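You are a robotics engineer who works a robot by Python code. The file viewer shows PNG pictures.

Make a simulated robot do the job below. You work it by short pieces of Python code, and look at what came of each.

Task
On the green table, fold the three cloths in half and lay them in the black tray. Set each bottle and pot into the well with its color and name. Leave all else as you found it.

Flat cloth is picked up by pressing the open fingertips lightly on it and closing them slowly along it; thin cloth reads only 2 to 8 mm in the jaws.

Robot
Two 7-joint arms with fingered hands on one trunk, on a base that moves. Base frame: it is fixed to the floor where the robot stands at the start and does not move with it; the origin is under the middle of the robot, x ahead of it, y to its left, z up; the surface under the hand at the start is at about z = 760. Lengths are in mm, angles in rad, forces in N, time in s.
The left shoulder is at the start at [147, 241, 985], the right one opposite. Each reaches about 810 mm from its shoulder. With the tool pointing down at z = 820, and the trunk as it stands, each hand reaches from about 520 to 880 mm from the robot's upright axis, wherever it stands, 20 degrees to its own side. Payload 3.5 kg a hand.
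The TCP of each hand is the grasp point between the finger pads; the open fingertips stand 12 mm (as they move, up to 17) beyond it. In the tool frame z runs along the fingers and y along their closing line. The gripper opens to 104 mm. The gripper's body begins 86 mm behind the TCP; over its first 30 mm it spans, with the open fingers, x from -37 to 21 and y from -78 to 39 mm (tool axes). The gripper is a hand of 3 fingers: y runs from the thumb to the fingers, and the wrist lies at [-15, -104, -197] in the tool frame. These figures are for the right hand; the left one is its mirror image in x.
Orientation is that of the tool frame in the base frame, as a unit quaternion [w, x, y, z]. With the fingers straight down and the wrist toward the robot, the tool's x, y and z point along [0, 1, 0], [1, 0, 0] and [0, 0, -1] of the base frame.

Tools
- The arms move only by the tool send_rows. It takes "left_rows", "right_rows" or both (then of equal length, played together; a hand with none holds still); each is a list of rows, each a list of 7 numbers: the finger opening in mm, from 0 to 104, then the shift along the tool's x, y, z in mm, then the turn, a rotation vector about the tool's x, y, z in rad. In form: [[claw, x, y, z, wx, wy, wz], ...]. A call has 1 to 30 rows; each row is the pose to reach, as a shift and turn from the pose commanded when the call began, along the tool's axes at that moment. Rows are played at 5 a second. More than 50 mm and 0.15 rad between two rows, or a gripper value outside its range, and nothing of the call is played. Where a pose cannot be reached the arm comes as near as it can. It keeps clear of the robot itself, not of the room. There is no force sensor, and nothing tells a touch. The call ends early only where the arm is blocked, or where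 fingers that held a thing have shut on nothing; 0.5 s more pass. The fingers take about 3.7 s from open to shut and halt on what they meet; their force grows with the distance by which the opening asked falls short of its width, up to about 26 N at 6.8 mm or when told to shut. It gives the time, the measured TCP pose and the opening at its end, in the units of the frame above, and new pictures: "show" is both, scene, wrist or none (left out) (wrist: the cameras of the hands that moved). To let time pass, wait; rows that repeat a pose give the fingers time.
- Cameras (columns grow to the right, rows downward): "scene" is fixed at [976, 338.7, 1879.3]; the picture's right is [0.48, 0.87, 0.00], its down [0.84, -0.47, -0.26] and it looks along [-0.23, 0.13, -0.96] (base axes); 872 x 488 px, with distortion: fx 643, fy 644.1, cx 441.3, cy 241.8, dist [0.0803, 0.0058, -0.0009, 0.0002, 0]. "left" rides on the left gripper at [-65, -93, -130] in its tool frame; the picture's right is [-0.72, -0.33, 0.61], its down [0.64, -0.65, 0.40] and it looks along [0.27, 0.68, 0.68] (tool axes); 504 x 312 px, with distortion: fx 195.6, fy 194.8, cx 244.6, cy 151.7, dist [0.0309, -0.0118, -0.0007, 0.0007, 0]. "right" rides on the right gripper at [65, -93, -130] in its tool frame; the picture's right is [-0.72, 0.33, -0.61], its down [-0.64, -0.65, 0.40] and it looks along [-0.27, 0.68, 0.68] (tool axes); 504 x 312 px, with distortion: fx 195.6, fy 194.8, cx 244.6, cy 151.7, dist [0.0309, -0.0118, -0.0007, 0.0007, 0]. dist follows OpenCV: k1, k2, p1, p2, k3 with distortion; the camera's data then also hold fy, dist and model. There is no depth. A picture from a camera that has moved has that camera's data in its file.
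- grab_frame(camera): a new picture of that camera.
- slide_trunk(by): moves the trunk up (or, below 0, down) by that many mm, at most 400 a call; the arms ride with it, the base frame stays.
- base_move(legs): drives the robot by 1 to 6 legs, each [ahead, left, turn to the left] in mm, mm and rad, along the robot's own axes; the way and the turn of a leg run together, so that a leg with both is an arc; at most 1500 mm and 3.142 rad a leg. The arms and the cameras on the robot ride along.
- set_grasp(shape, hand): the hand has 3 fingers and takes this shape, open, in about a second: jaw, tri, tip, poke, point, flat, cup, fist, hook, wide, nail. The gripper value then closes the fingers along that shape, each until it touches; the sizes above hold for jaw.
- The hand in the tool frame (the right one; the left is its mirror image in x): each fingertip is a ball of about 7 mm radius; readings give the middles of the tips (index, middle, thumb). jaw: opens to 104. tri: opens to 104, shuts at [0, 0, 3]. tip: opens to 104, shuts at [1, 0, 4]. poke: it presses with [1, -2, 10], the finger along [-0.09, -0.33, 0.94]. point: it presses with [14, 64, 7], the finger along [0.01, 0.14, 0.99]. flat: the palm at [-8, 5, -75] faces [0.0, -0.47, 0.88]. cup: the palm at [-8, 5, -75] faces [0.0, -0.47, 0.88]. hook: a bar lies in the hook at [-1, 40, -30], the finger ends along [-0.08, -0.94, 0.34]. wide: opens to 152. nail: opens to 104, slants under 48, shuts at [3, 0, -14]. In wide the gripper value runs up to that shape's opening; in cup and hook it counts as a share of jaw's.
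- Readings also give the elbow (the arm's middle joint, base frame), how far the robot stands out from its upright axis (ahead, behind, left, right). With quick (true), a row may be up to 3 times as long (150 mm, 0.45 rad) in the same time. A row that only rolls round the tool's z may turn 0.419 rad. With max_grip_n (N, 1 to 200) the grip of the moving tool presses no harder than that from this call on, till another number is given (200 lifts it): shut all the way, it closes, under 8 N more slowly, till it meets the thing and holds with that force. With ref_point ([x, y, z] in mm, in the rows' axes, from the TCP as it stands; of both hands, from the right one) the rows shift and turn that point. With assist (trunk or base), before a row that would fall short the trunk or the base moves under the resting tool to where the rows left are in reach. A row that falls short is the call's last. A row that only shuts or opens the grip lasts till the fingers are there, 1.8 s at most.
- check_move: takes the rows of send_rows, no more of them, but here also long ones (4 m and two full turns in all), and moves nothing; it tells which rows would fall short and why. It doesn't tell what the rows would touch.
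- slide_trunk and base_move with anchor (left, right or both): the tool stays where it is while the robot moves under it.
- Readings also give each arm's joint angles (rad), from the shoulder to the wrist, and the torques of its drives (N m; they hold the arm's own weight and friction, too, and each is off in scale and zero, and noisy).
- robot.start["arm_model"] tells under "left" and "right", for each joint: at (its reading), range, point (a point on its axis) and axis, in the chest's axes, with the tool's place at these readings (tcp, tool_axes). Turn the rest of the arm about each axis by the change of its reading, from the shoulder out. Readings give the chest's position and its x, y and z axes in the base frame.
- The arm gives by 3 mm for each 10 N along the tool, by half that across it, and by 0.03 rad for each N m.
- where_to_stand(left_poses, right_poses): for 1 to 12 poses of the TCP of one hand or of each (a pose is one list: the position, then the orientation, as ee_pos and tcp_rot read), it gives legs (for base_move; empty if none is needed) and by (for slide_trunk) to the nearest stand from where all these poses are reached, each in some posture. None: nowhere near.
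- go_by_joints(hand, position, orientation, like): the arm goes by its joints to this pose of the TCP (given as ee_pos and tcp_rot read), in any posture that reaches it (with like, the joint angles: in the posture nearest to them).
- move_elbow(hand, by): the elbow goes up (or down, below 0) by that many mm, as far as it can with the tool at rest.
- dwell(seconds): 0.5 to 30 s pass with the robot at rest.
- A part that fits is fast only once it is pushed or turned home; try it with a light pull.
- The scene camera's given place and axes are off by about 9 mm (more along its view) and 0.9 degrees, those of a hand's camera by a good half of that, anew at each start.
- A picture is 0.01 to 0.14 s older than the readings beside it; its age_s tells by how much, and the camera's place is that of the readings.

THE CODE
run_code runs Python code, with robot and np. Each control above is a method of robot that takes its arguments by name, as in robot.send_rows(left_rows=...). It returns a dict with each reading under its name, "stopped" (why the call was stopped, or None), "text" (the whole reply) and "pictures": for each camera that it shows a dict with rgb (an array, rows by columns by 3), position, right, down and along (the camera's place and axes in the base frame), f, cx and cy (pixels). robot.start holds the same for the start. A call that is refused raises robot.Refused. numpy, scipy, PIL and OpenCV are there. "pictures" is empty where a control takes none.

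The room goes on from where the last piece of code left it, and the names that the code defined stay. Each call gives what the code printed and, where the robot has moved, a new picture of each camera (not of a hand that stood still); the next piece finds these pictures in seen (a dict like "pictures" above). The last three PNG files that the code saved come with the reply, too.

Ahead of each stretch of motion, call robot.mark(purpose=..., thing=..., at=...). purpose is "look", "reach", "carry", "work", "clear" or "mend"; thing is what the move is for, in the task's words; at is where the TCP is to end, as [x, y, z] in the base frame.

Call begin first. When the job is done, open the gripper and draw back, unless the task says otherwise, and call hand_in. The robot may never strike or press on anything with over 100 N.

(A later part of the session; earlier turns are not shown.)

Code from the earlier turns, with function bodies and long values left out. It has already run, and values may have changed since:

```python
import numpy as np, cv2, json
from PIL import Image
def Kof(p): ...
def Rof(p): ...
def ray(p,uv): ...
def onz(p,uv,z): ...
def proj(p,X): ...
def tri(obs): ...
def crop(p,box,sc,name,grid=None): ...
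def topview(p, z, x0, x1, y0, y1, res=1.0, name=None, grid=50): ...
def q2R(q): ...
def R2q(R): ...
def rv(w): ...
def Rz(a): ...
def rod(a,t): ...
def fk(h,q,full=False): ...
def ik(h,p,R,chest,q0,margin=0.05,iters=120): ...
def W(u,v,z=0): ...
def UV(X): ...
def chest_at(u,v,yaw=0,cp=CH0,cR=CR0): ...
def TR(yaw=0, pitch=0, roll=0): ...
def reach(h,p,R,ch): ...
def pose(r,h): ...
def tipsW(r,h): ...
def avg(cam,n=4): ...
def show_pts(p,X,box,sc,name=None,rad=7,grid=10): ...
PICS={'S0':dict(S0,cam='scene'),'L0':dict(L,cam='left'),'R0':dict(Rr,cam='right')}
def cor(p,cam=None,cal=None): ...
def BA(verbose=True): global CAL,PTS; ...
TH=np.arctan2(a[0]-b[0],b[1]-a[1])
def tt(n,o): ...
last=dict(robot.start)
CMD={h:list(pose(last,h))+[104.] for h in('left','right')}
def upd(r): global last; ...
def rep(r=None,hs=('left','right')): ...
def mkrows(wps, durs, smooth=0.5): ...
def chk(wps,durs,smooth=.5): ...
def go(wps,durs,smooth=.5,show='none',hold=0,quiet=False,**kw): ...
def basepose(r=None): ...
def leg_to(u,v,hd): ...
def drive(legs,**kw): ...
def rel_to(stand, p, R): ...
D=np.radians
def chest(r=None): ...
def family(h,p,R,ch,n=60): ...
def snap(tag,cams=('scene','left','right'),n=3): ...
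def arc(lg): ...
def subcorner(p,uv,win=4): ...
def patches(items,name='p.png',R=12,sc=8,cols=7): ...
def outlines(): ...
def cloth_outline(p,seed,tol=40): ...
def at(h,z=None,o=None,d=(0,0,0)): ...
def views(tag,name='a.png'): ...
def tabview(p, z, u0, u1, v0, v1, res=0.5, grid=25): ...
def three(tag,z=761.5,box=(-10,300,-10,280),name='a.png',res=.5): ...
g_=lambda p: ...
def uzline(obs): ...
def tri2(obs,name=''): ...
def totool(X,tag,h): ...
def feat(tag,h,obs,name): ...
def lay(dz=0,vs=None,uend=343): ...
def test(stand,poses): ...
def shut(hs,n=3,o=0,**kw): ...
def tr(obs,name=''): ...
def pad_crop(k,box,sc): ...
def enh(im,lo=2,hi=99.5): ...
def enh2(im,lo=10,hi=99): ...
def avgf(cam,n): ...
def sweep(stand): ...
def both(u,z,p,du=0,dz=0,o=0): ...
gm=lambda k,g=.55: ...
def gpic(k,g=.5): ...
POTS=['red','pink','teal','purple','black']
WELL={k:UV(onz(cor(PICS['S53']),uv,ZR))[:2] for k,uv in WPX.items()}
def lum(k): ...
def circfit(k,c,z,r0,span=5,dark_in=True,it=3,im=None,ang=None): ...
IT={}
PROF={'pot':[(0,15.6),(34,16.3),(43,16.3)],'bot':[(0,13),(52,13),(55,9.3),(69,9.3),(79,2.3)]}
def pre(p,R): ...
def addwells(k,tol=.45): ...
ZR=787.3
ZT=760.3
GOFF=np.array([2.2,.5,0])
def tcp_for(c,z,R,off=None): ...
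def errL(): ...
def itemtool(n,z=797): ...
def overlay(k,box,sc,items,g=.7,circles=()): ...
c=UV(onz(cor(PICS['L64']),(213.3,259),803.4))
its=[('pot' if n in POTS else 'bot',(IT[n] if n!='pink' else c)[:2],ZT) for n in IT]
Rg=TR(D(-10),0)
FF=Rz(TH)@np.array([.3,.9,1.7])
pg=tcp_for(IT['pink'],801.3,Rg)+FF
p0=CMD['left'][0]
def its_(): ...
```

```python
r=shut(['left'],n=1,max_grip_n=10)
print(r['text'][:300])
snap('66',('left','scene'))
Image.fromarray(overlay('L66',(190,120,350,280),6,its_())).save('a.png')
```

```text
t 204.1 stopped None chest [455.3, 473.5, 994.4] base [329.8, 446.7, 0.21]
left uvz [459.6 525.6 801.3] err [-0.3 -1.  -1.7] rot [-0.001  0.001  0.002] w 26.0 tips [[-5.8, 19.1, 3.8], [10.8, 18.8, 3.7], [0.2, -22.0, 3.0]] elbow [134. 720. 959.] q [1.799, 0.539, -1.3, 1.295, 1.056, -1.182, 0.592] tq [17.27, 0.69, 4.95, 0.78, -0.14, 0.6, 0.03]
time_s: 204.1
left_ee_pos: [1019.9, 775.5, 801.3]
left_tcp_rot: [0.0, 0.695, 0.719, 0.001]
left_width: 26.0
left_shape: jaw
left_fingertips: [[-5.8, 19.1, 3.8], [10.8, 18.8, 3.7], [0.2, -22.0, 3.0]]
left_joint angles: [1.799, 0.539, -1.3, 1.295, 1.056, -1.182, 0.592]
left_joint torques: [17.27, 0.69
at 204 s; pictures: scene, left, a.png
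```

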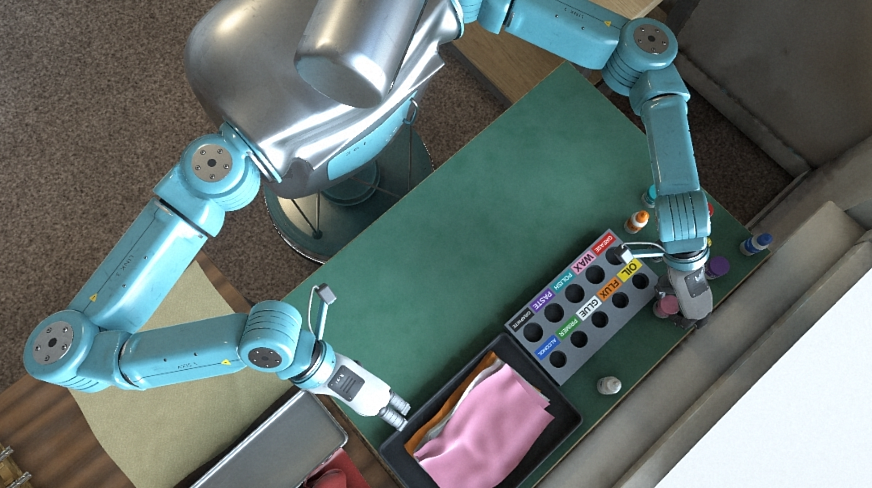

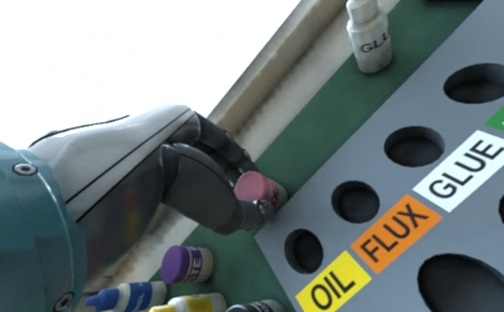

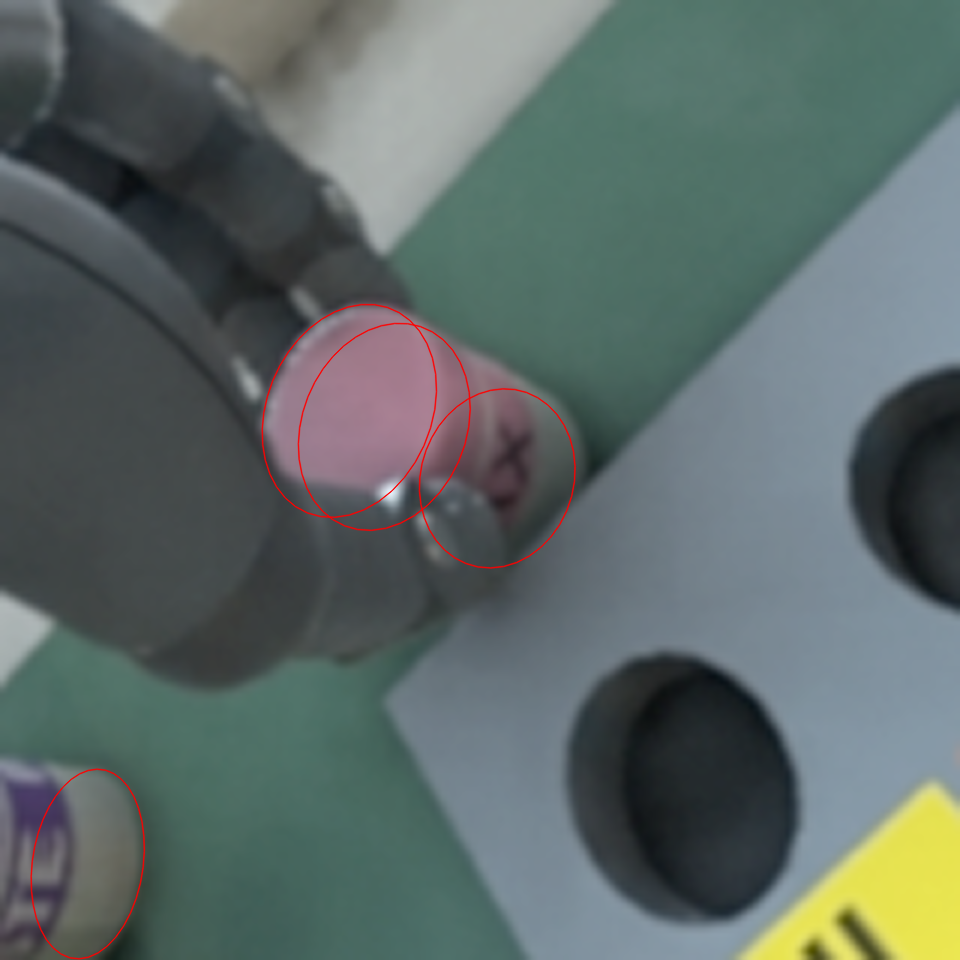

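```python
def held_axis():
    T=np.array(last['left_fingertips'])[:,:2]
    A=2*(T[1:]-T[0]);b_=(T[1:]**2).sum(1)-(T[0]**2).sum();c=np.linalg.solve(A,b_)
    return np.r_[c,0],float(np.linalg.norm(T[0]-c))
off,rr=held_axis();print(off,rr)
HB=pose(last,'left')[0][2]-ZT   # TCP height over the item's bottom
Rp=TR(D(-10),0)
pw=tcp_for(WELL['pink'],ZR+3+HB,Rp,off)+FF
robot.mark(purpose='carry',thing='pink WAX pot',at=(pw-[0,0,22]).tolist())
p0=CMD['left'][0]
r=go({'left':[(p0+[0,0,47],Rg,0),(pw+[0,0,15],Rp,0),(pw,Rp,0)]},[.7,1.1,.5])
def hovercheck(tag,n,box=(190,120,350,280)):
    snap(tag,('left','scene'))
    o,rr=held_axis();p,R=pose(last,'left');bot=UV(p+R@(o+[0,0,HB]))
    print('axis',o.round(1),'r',round(rr,1),'bottom',bot.round(1),'off well',(bot[:2]-WELL[n]).round(1))
    kind='pot' if n in POTS else 'bot';cs=[(WELL[m],ZR,17 if m in POTS else 14.5) for m in WELL]
    a=overlay('L'+tag,(215,150,315,250),8,[(kind,bot[:2],bot[2])],circles=cs)
    x,y=proj(cor(PICS['S'+tag]),W(*WELL[n],ZR)).round().astype(int)
    b=overlay('S'+tag,(x-20,y-28,x+30,y+22),16,[(kind,bot[:2],bot[2])],circles=cs)
    a2=crop(gm('L'+tag,.7),(215,150,315,250),8,None);b2=crop(gm('S'+tag,.7),(x-20,y-28,x+30,y+22),16,None)
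    Image.fromarray(np.hstack([a,b])).save('a.png');Image.fromarray(np.hstack([a2,b2])).save('b.png')
    return bot
bot=hovercheck('67','pink')
```

```text
[ 2.14436999 -0.72819416  0.        ] 21.36048450329077
t 207.3 stopped None chest [455.7, 473.6, 993.4] base [329.8, 446.7, 0.21]
left uvz [338.  473.2 830.7] err [-0.5 -1.3 -2.3] rot [-0.001  0.001  0.002] w 25.0 tips [[-5.8, 19.1, 3.8], [10.8, 18.8, 3.7], [0.2, -22.0, 3.0]] elbow [118. 753. 971.] q [1.845, 0.661, -1.319, 1.895, 1.011, -1.44, 1.025] tq [14.42, 0.97, 5.08, 0.59, -0.39, 0.44, 0.07]
axis [ 2.1 -0.7  0. ] r 21.4 bottom [337.7 475.4 789.7] off well [-0.2 -0.4]
at 207 s; pictures: scene, left, a.png, b.png
```

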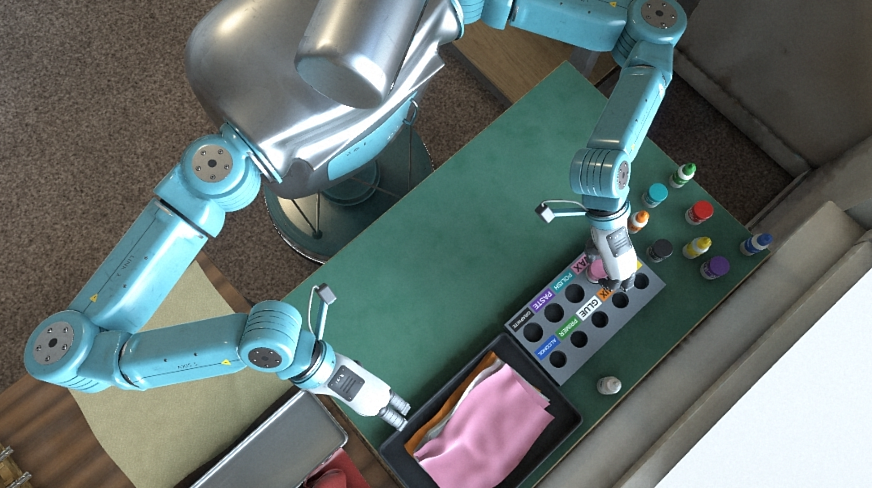

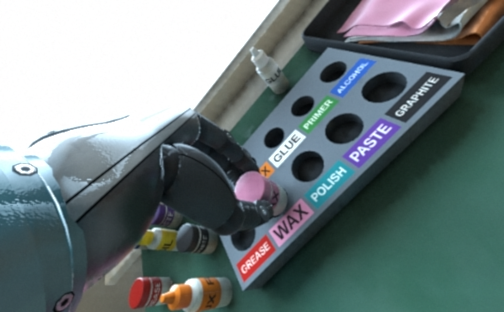

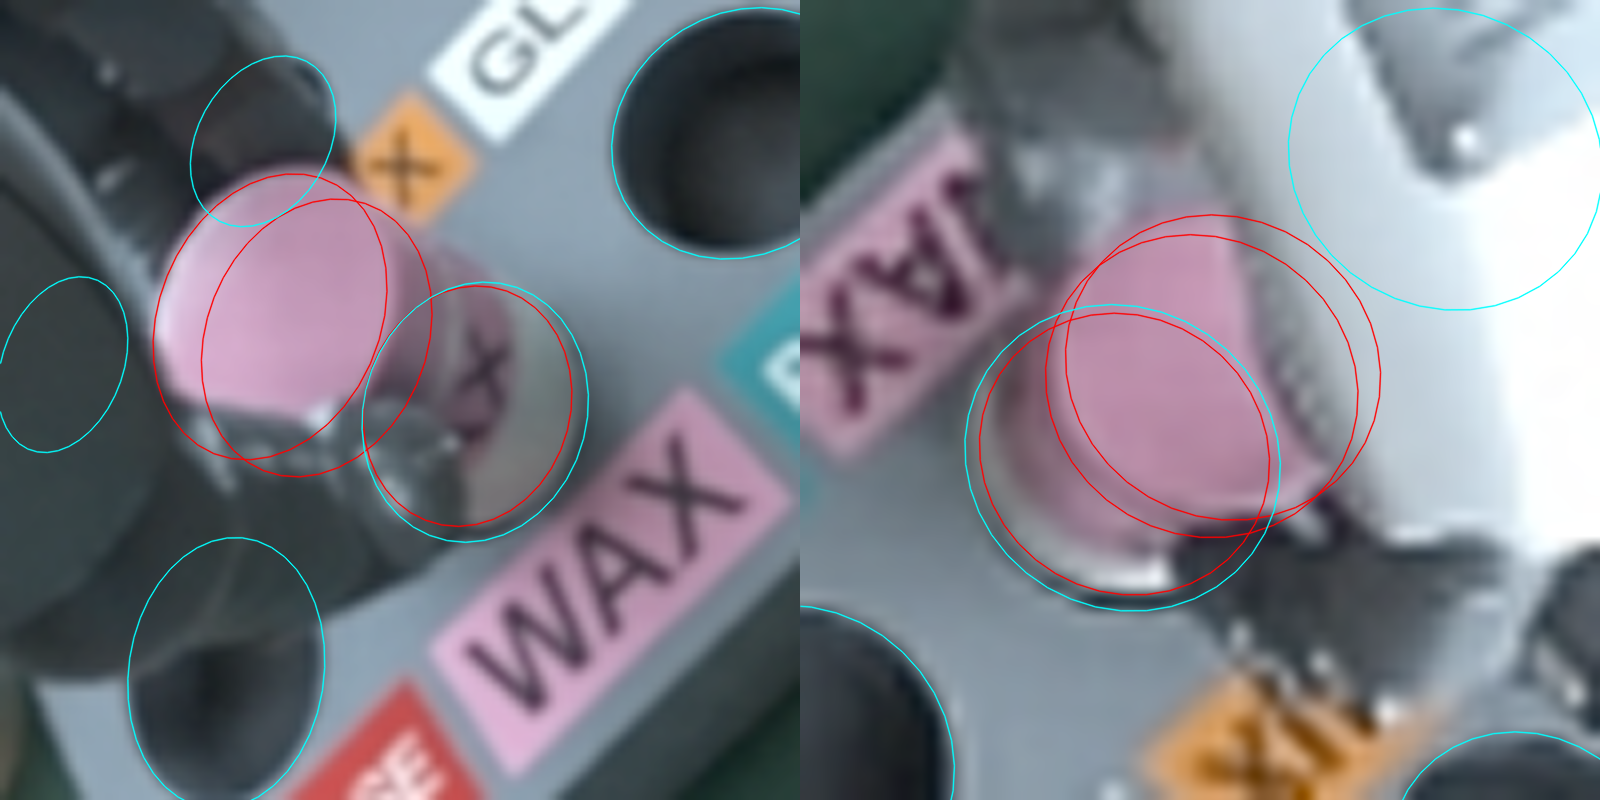

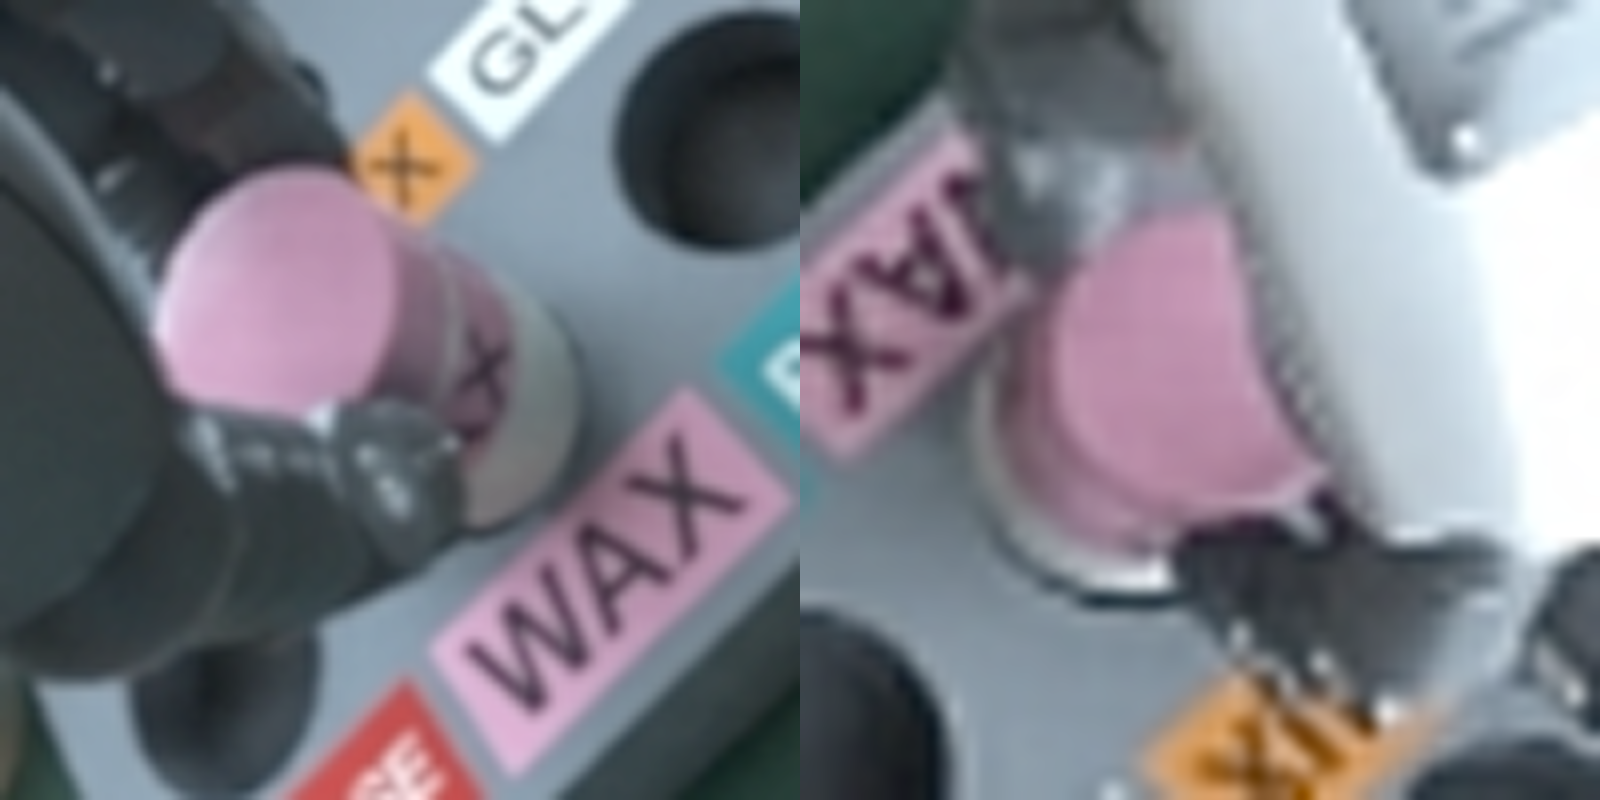

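```python
r=go({'left':[at('left',d=(.5,.6,-1)),at('left',d=(.5,.6,-21))]},[.2,1.0],smooth=.3)
bot=hovercheck('68','pink')
```

```text
t 209.3 stopped None chest [455.5, 473.5, 993.5] base [329.8, 446.7, 0.21]
left uvz [339.1 474.  812.3] err [ 0.1 -1.   0.3] rot [-0.003 -0.     0.002] w 25.2 tips [[-5.8, 19.1, 3.8], [10.8, 18.8, 3.7], [0.2, -22.0, 3.0]] elbow [116. 754. 960.] q [1.806, 0.668, -1.335, 1.899, 0.969, -1.41, 1.031] tq [12.22, 0.26, 3.87, 0.12, -0.06, 0.25, -0.02]
axis [ 2.1 -0.7  0. ] r 21.4 bottom [338.9 476.3 771.3] off well [1.  0.5]
at 209 s; pictures: scene, left, a.png, b.png
```

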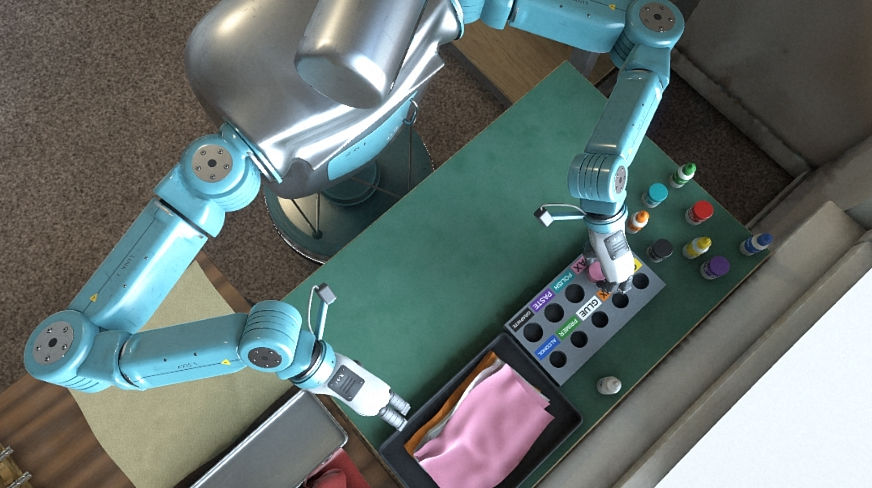

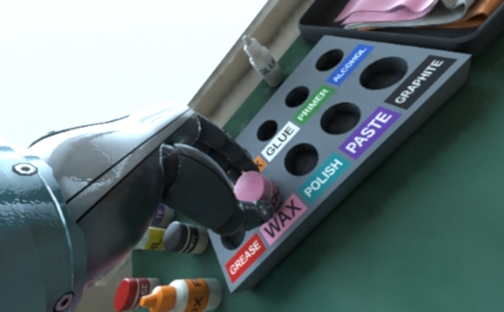

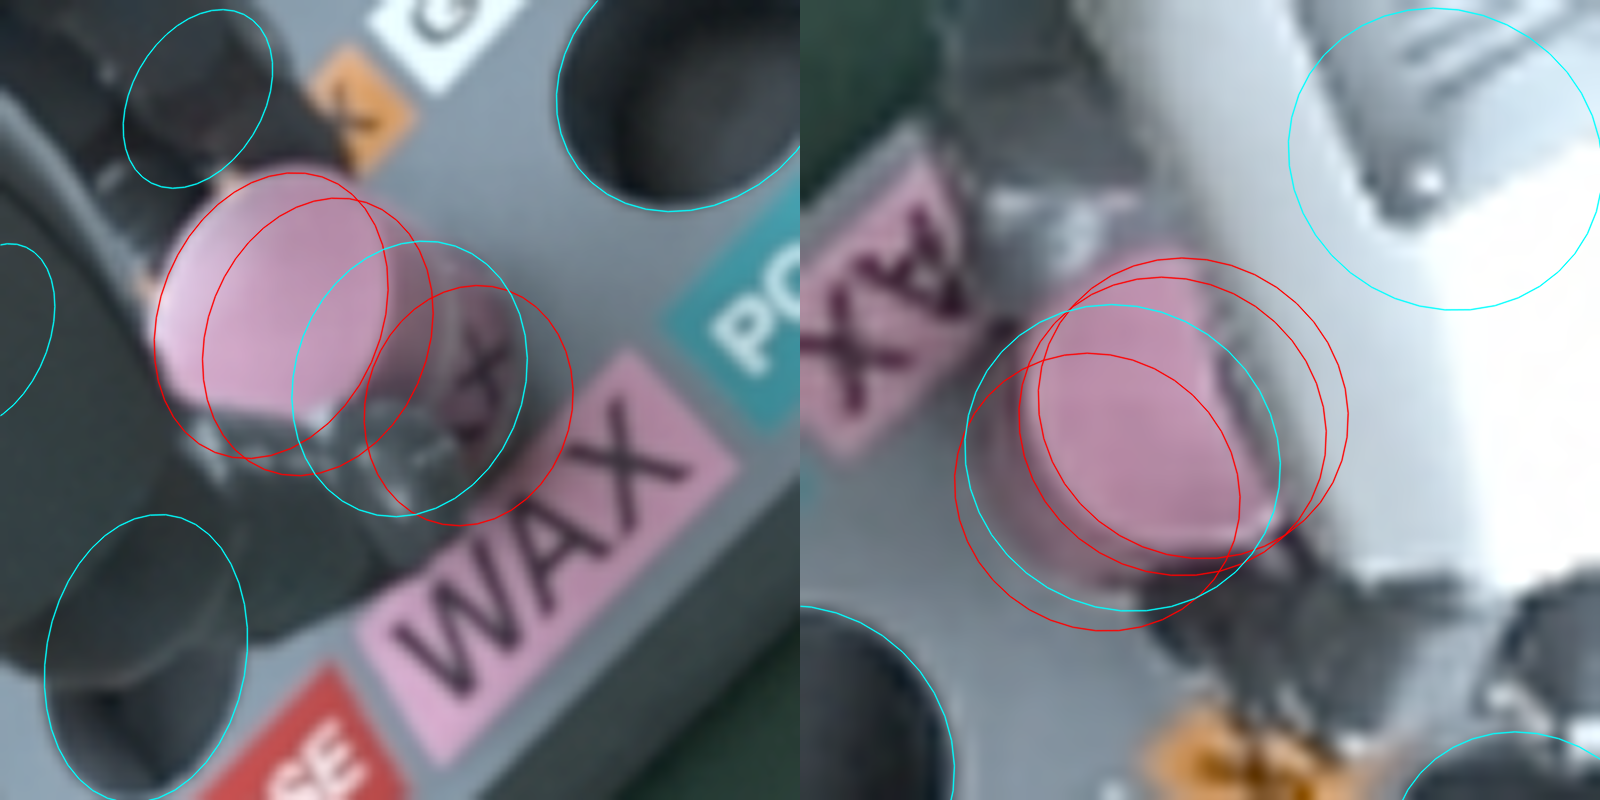

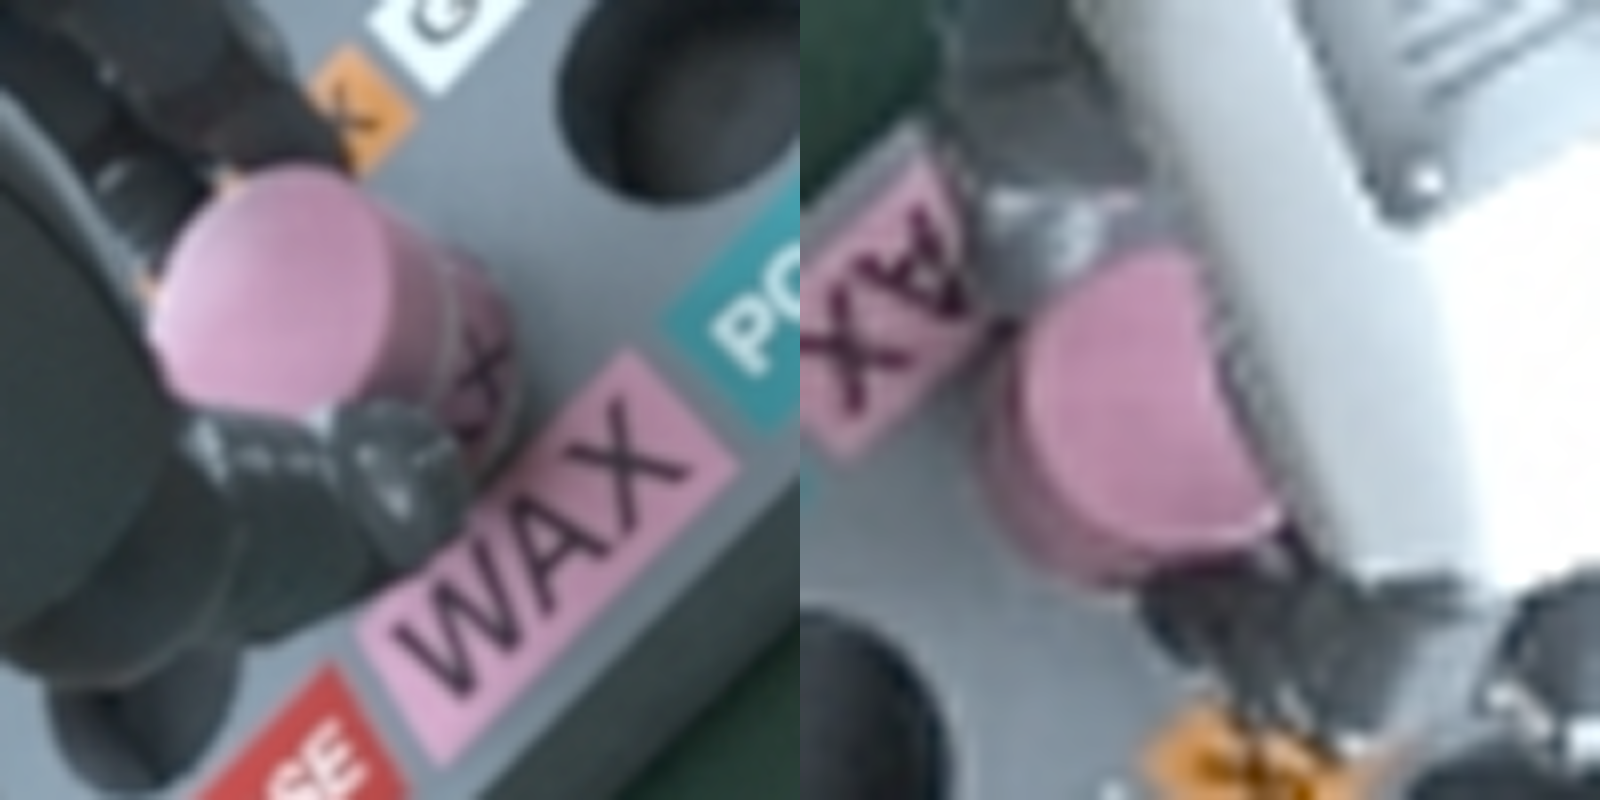

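```python
def go2(wl,durs,pre=None,smooth=.4,**kw):
    if pre is not None: CMD['left'][2]=pre
    rows=mkrows({'left':wl},durs,smooth)['left_rows']
    if pre is not None: rows=[[pre,0,0,0,0,0,0]]+rows
    r=robot.send_rows(left_rows=rows,show='none',**kw);upd(r)
    if r['stopped'] is None: CMD['left']=[np.array(wl[-1][0],float),wl[-1][1],wl[-1][2]]
    else: CMD['left']=list(pose(r,'left'))+[wl[-1][2]];print(r['text'])
    rep(r,['left']);return r
NAME=dict(red='red GREASE pot',pink='pink WAX pot',teal='teal POLISH pot',purple='purple PASTE pot',black='black GRAPHITE pot',yellow='yellow OIL bottle',orange='orange FLUX bottle',white='white GLUE bottle',green='green PRIMER bottle',blue='blue ALCOHOL bottle')
GOFF=np.array([2.1,-.3,0]);PLACED={}
def its_(): return [('pot' if n in POTS else 'bot',IT[n][:2],PLACED.get(n,ZT)) for n in IT]
def release_and_reach(prev,n,yaw,zc,o_rel,o,ff=None,tmove=None):
    # let go of prev, rise to zc, travel, go down around n
    Rg=TR(D(yaw),0);zg=801.3 if n in POTS else 808.5
    pg=tcp_for(IT[n],zg,Rg)+(FF if ff is None else Rz(TH)@np.array(ff));p0,R0,_=CMD['left']
    robot.mark(purpose='clear',thing=NAME[prev],at=[p0[0],p0[1],zc])
    r=robot.send_rows(left_rows=[[o_rel,0,0,0,0,0,0]],show='none');upd(r);CMD['left'][2]=o_rel
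    IT[prev]=np.r_[WELL[prev],0];PLACED[prev]=771.5 if prev in POTS else 767
    robot.mark(purpose='reach',thing=NAME[n],at=pg.tolist())
    d=np.linalg.norm((pg-p0)[:2]);tm=tmove or max(.6,d/170)
    return go2([(np.r_[p0[:2],zc],R0,o_rel),(np.r_[pg[:2],zc],Rg,o),(np.r_[pg[:2],zg+22],Rg,o),(pg,Rg,o)],[max(.4,(zc-p0[2])/100),tm,max(.2,(zc-zg-22)/90),.45])
def grabcheck(tag,n):
    print(itemtool(n));snap(tag,('left','scene'))
    Image.fromarray(np.hstack([overlay('L'+tag,(190,120,350,280),5,its_()),overlay('S'+tag,(520,170,780,430),3,its_())[:800] if False else cv2.resize(overlay('S'+tag,(520,150,780,410),3,its_()),(800,800))])).save('a.png')
r=release_and_reach('pink','teal',-6,868,42,45)
grabcheck('69','teal')
```

```text
t 213.8 stopped None chest [454.9, 473.4, 995.3] base [329.8, 446.7, 0.21]
left uvz [307.8 656.3 801.5] err [-0.3 -1.3 -1.5] rot [-0.006 -0.    -0.002] w 44.5 tips [[-5.4, 28.3, 4.3], [11.6, 29.2, 4.2], [-0.4, -30.3, 3.4]] elbow [ -8. 861. 965.] q [1.684, 1.21, -1.244, 2.033, 1.101, -1.203, 0.759] tq [10.36, 2.62, 5.25, 0.57, -0.28, 0.56, 0.06]
[ 2.5 -0.4  4.5]
at 214 s; pictures: scene, left, a.png
```

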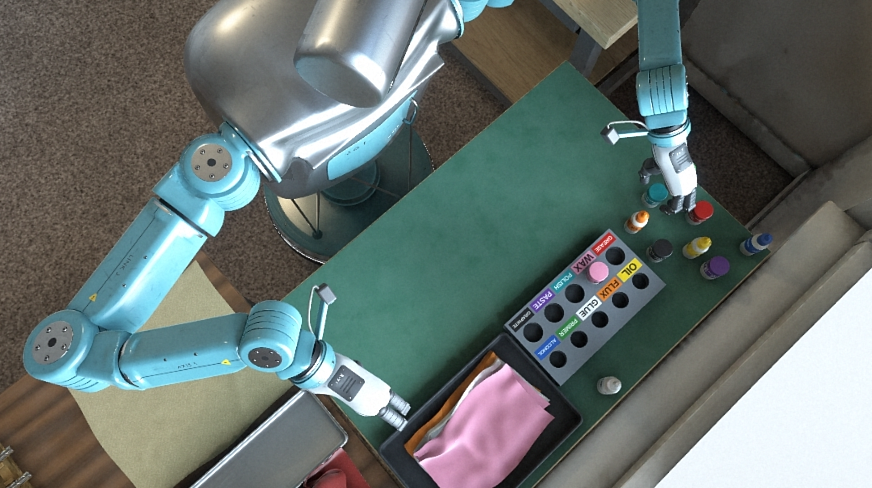

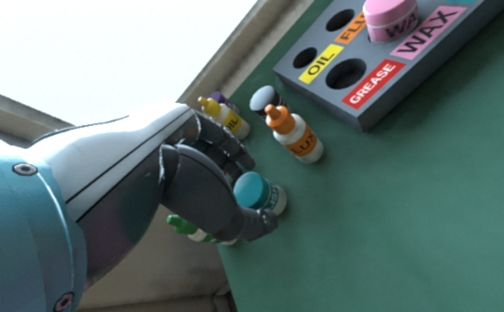

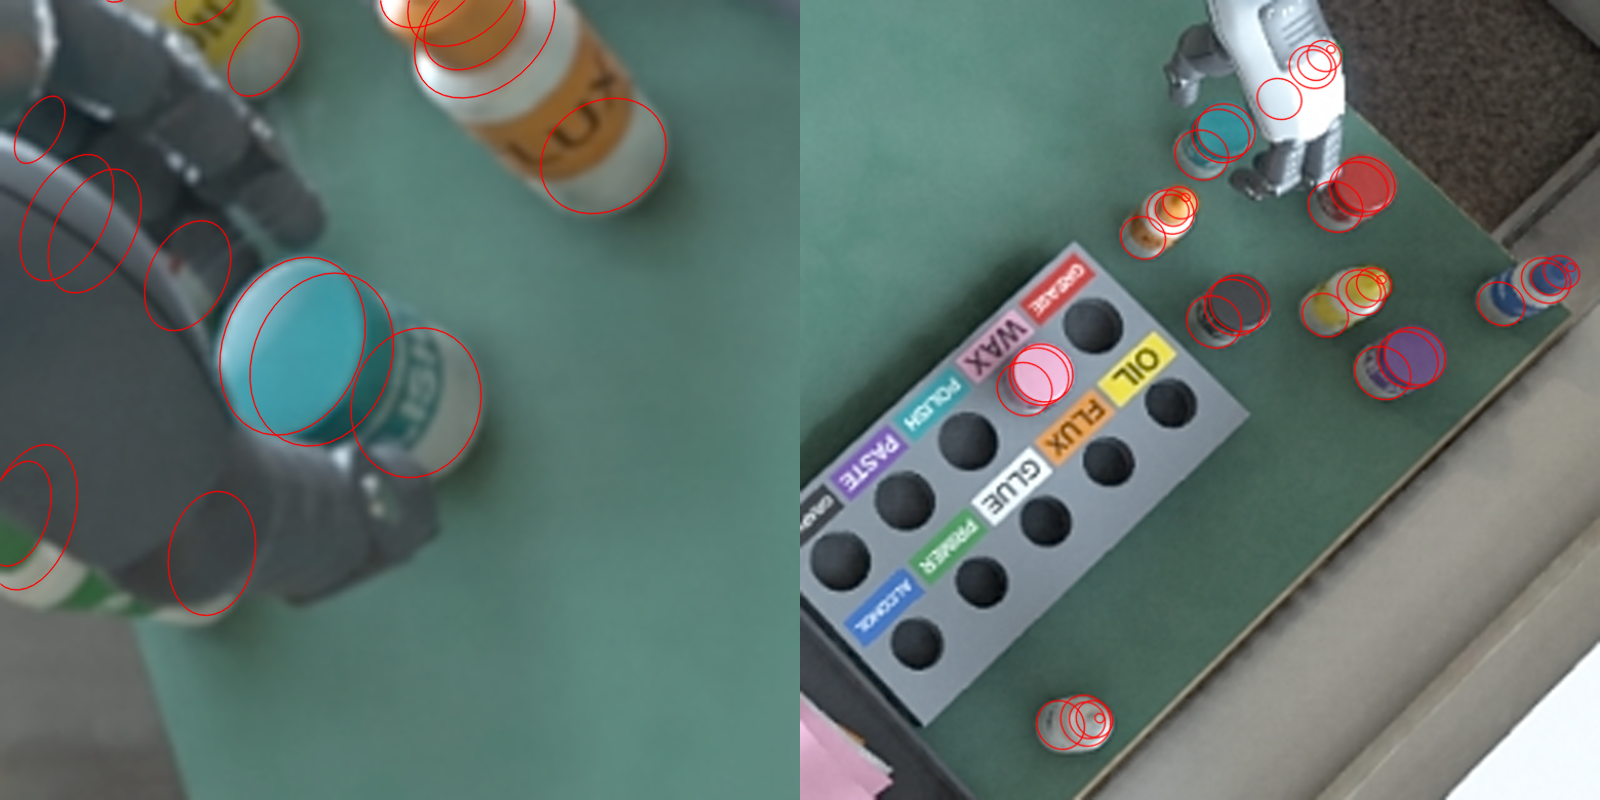

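```python
PROF['pot']=[(0,16),(34,16.3),(43,16.3)]
def grip_and_carry(n,yaw,zb,tag,ff=(.7,1.5,2.3),tmove=None):
    global HB
    r=shut(['left'],n=1,max_grip_n=10)
    off,rr=held_axis();HB=pose(last,'left')[0][2]-ZT;print('axis',off.round(1),round(rr,1),'HB',round(HB,1))
    lo,hi=(20,23) if n in POTS else (17.3,20.5)
    if not(lo<rr<hi) or np.linalg.norm(off[:2]-GOFF[:2])>4: 
        snap(tag,('left','scene'));print('grip looks odd');return
    Rp=TR(D(yaw),0);pw=tcp_for(WELL[n],ZR+2.7+HB,Rp,off)+Rz(TH)@np.array(ff)
    robot.mark(purpose='carry',thing=NAME[n],at=(pw-[0,0,20]).tolist())
    p0,R0,_=CMD['left'];zc=zb+HB+2;d=np.linalg.norm((pw-p0)[:2]);tm=tmove or max(.7,d/160)
    w=[(np.r_[p0[:2],zc],R0,0),(np.r_[pw[:2],zc],Rp,0)];T=[max(.5,(zc-p0[2])/90),tm]
    if zc-pw[2]>22: w.append((pw+[0,0,14],Rp,0));T.append((zc-pw[2]-14)/90)
    w.append((pw,Rp,0));T.append(.4)
    go2(w,T)
    return hovercheck(tag,n)
bot=grip_and_carry('teal',-9,856,'70')
```

```text
t 215.6 stopped None chest [454.9, 473.4, 995.2] base [329.8, 446.7, 0.21]
left uvz [307.8 656.2 801.6] err [-0.3 -1.4 -1.4] rot [-0.007  0.001 -0.002] w 26.8 tips [[-6.2, 19.6, 3.6], [11.5, 21.3, 4.0], [-0.2, -21.2, 3.1]] elbow [ -8. 861. 965.] q [1.684, 1.21, -1.244, 2.033, 1.101, -1.203, 0.759] tq [10.18, 2.26, 5.04, 0.1, -0.18, 0.45, 0.06]
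axis [4.6 0.3 0. ] 22.1 HB 41.3
t 219.9 stopped None chest [455.6, 473.6, 993.8] base [329.8, 446.7, 0.21]
left uvz [337.8 421.5 831.5] err [ 0.3 -1.4 -2.1] rot [-0.006 -0.    -0.003] w 26.8 tips [[-6.1, 19.6, 3.5], [11.9, 19.9, 4.3], [-0.2, -21.2, 3.1]] elbow [140. 710. 974.] q [1.864, 0.503, -1.349, 1.833, 0.967, -1.492, 1.129] tq [15.12, 0.44, 5.15, 0.29, -0.46, 0.34, 0.1]
axis [3.2 0.1 0. ] r 21.6 bottom [338.6 424.6 790.2] off well [ 0.7 -1.2]
at 220 s; pictures: scene, left, a.png, b.png
```

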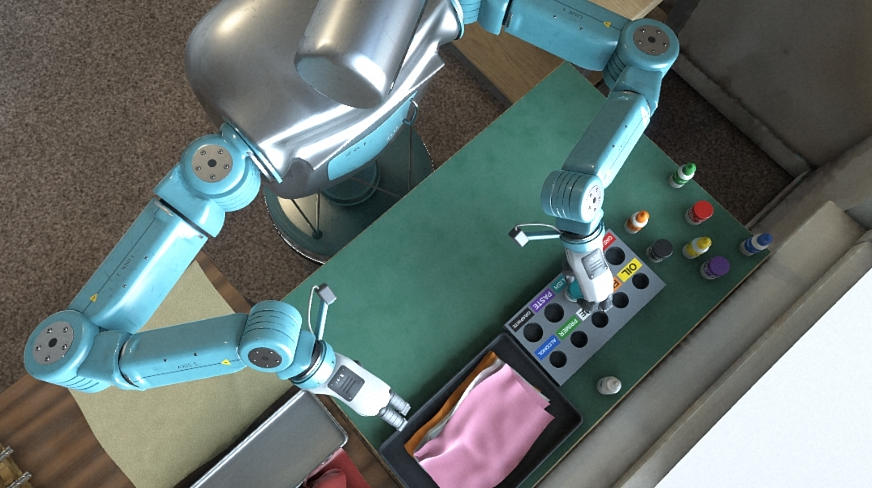

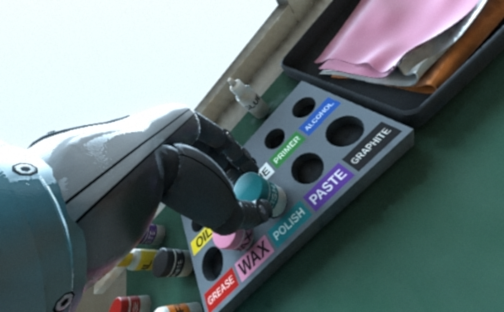

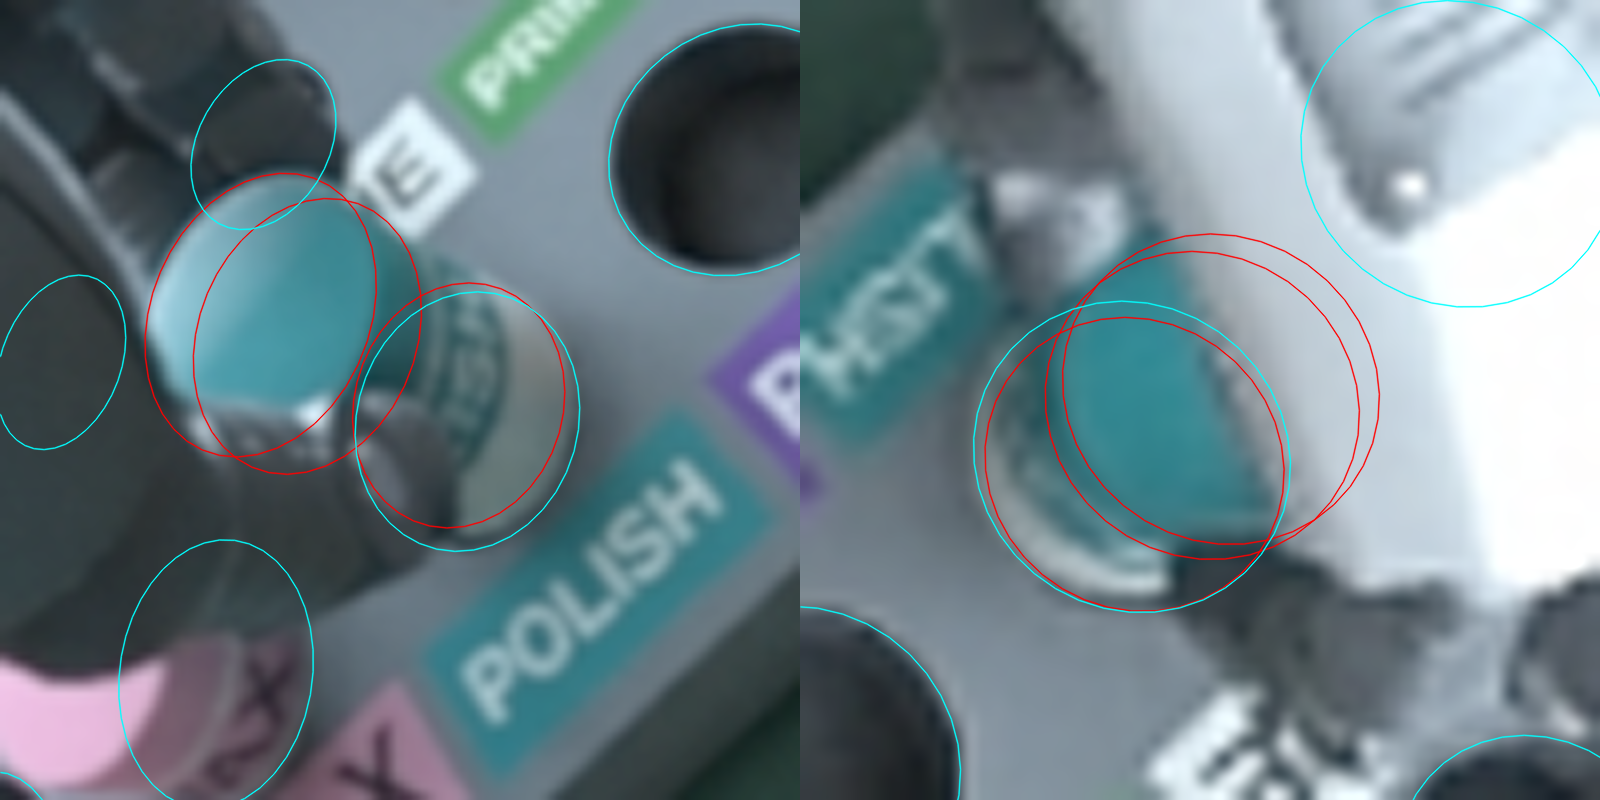

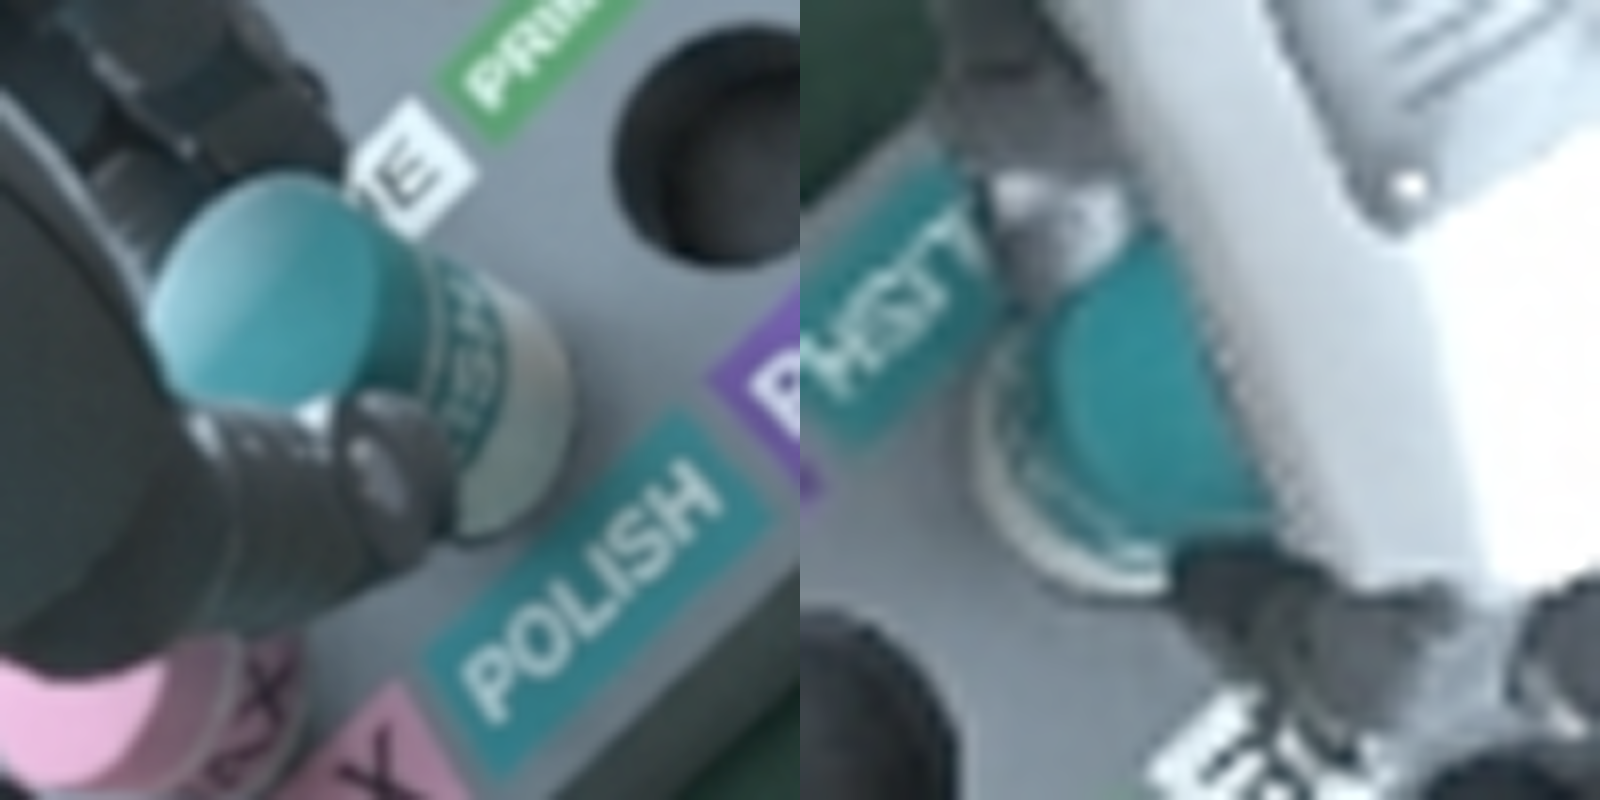

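```python
def insert(n,tag,du,dv,floor=None):
    floor=floor or (771.5 if n in POTS else 767)
    zb=pose(last,'left')[0][2]-HB;dz=floor-zb-.7
    go2([at('left',d=(du,dv,-.7)),at('left',d=(du,dv,dz))],[.3,.9],smooth=.3)
    return hovercheck(tag,n)
bot=insert('teal','71',.3,1.6)
```

```text
t 221.7 stopped None chest [455.4, 473.5, 993.9] base [329.8, 446.7, 0.21]
left uvz [337.7 423.  813.5] err [-0.1 -1.4 -0.7] rot [-0.007  0.001 -0.003] w 25.0 tips [[-6.1, 19.6, 3.5], [11.9, 19.9, 4.3], [-0.2, -21.2, 3.1]] elbow [139. 712. 963.] q [1.827, 0.513, -1.365, 1.843, 0.929, -1.47, 1.138] tq [13.42, 0.28, 4.38, 0.09, -0.22, 0.22, 0.0]
axis [3.2 0.1 0. ] r 21.6 bottom [338.6 426.2 772.2] off well [0.7 0.4]
at 222 s; pictures: scene, left, a.png, b.png
```

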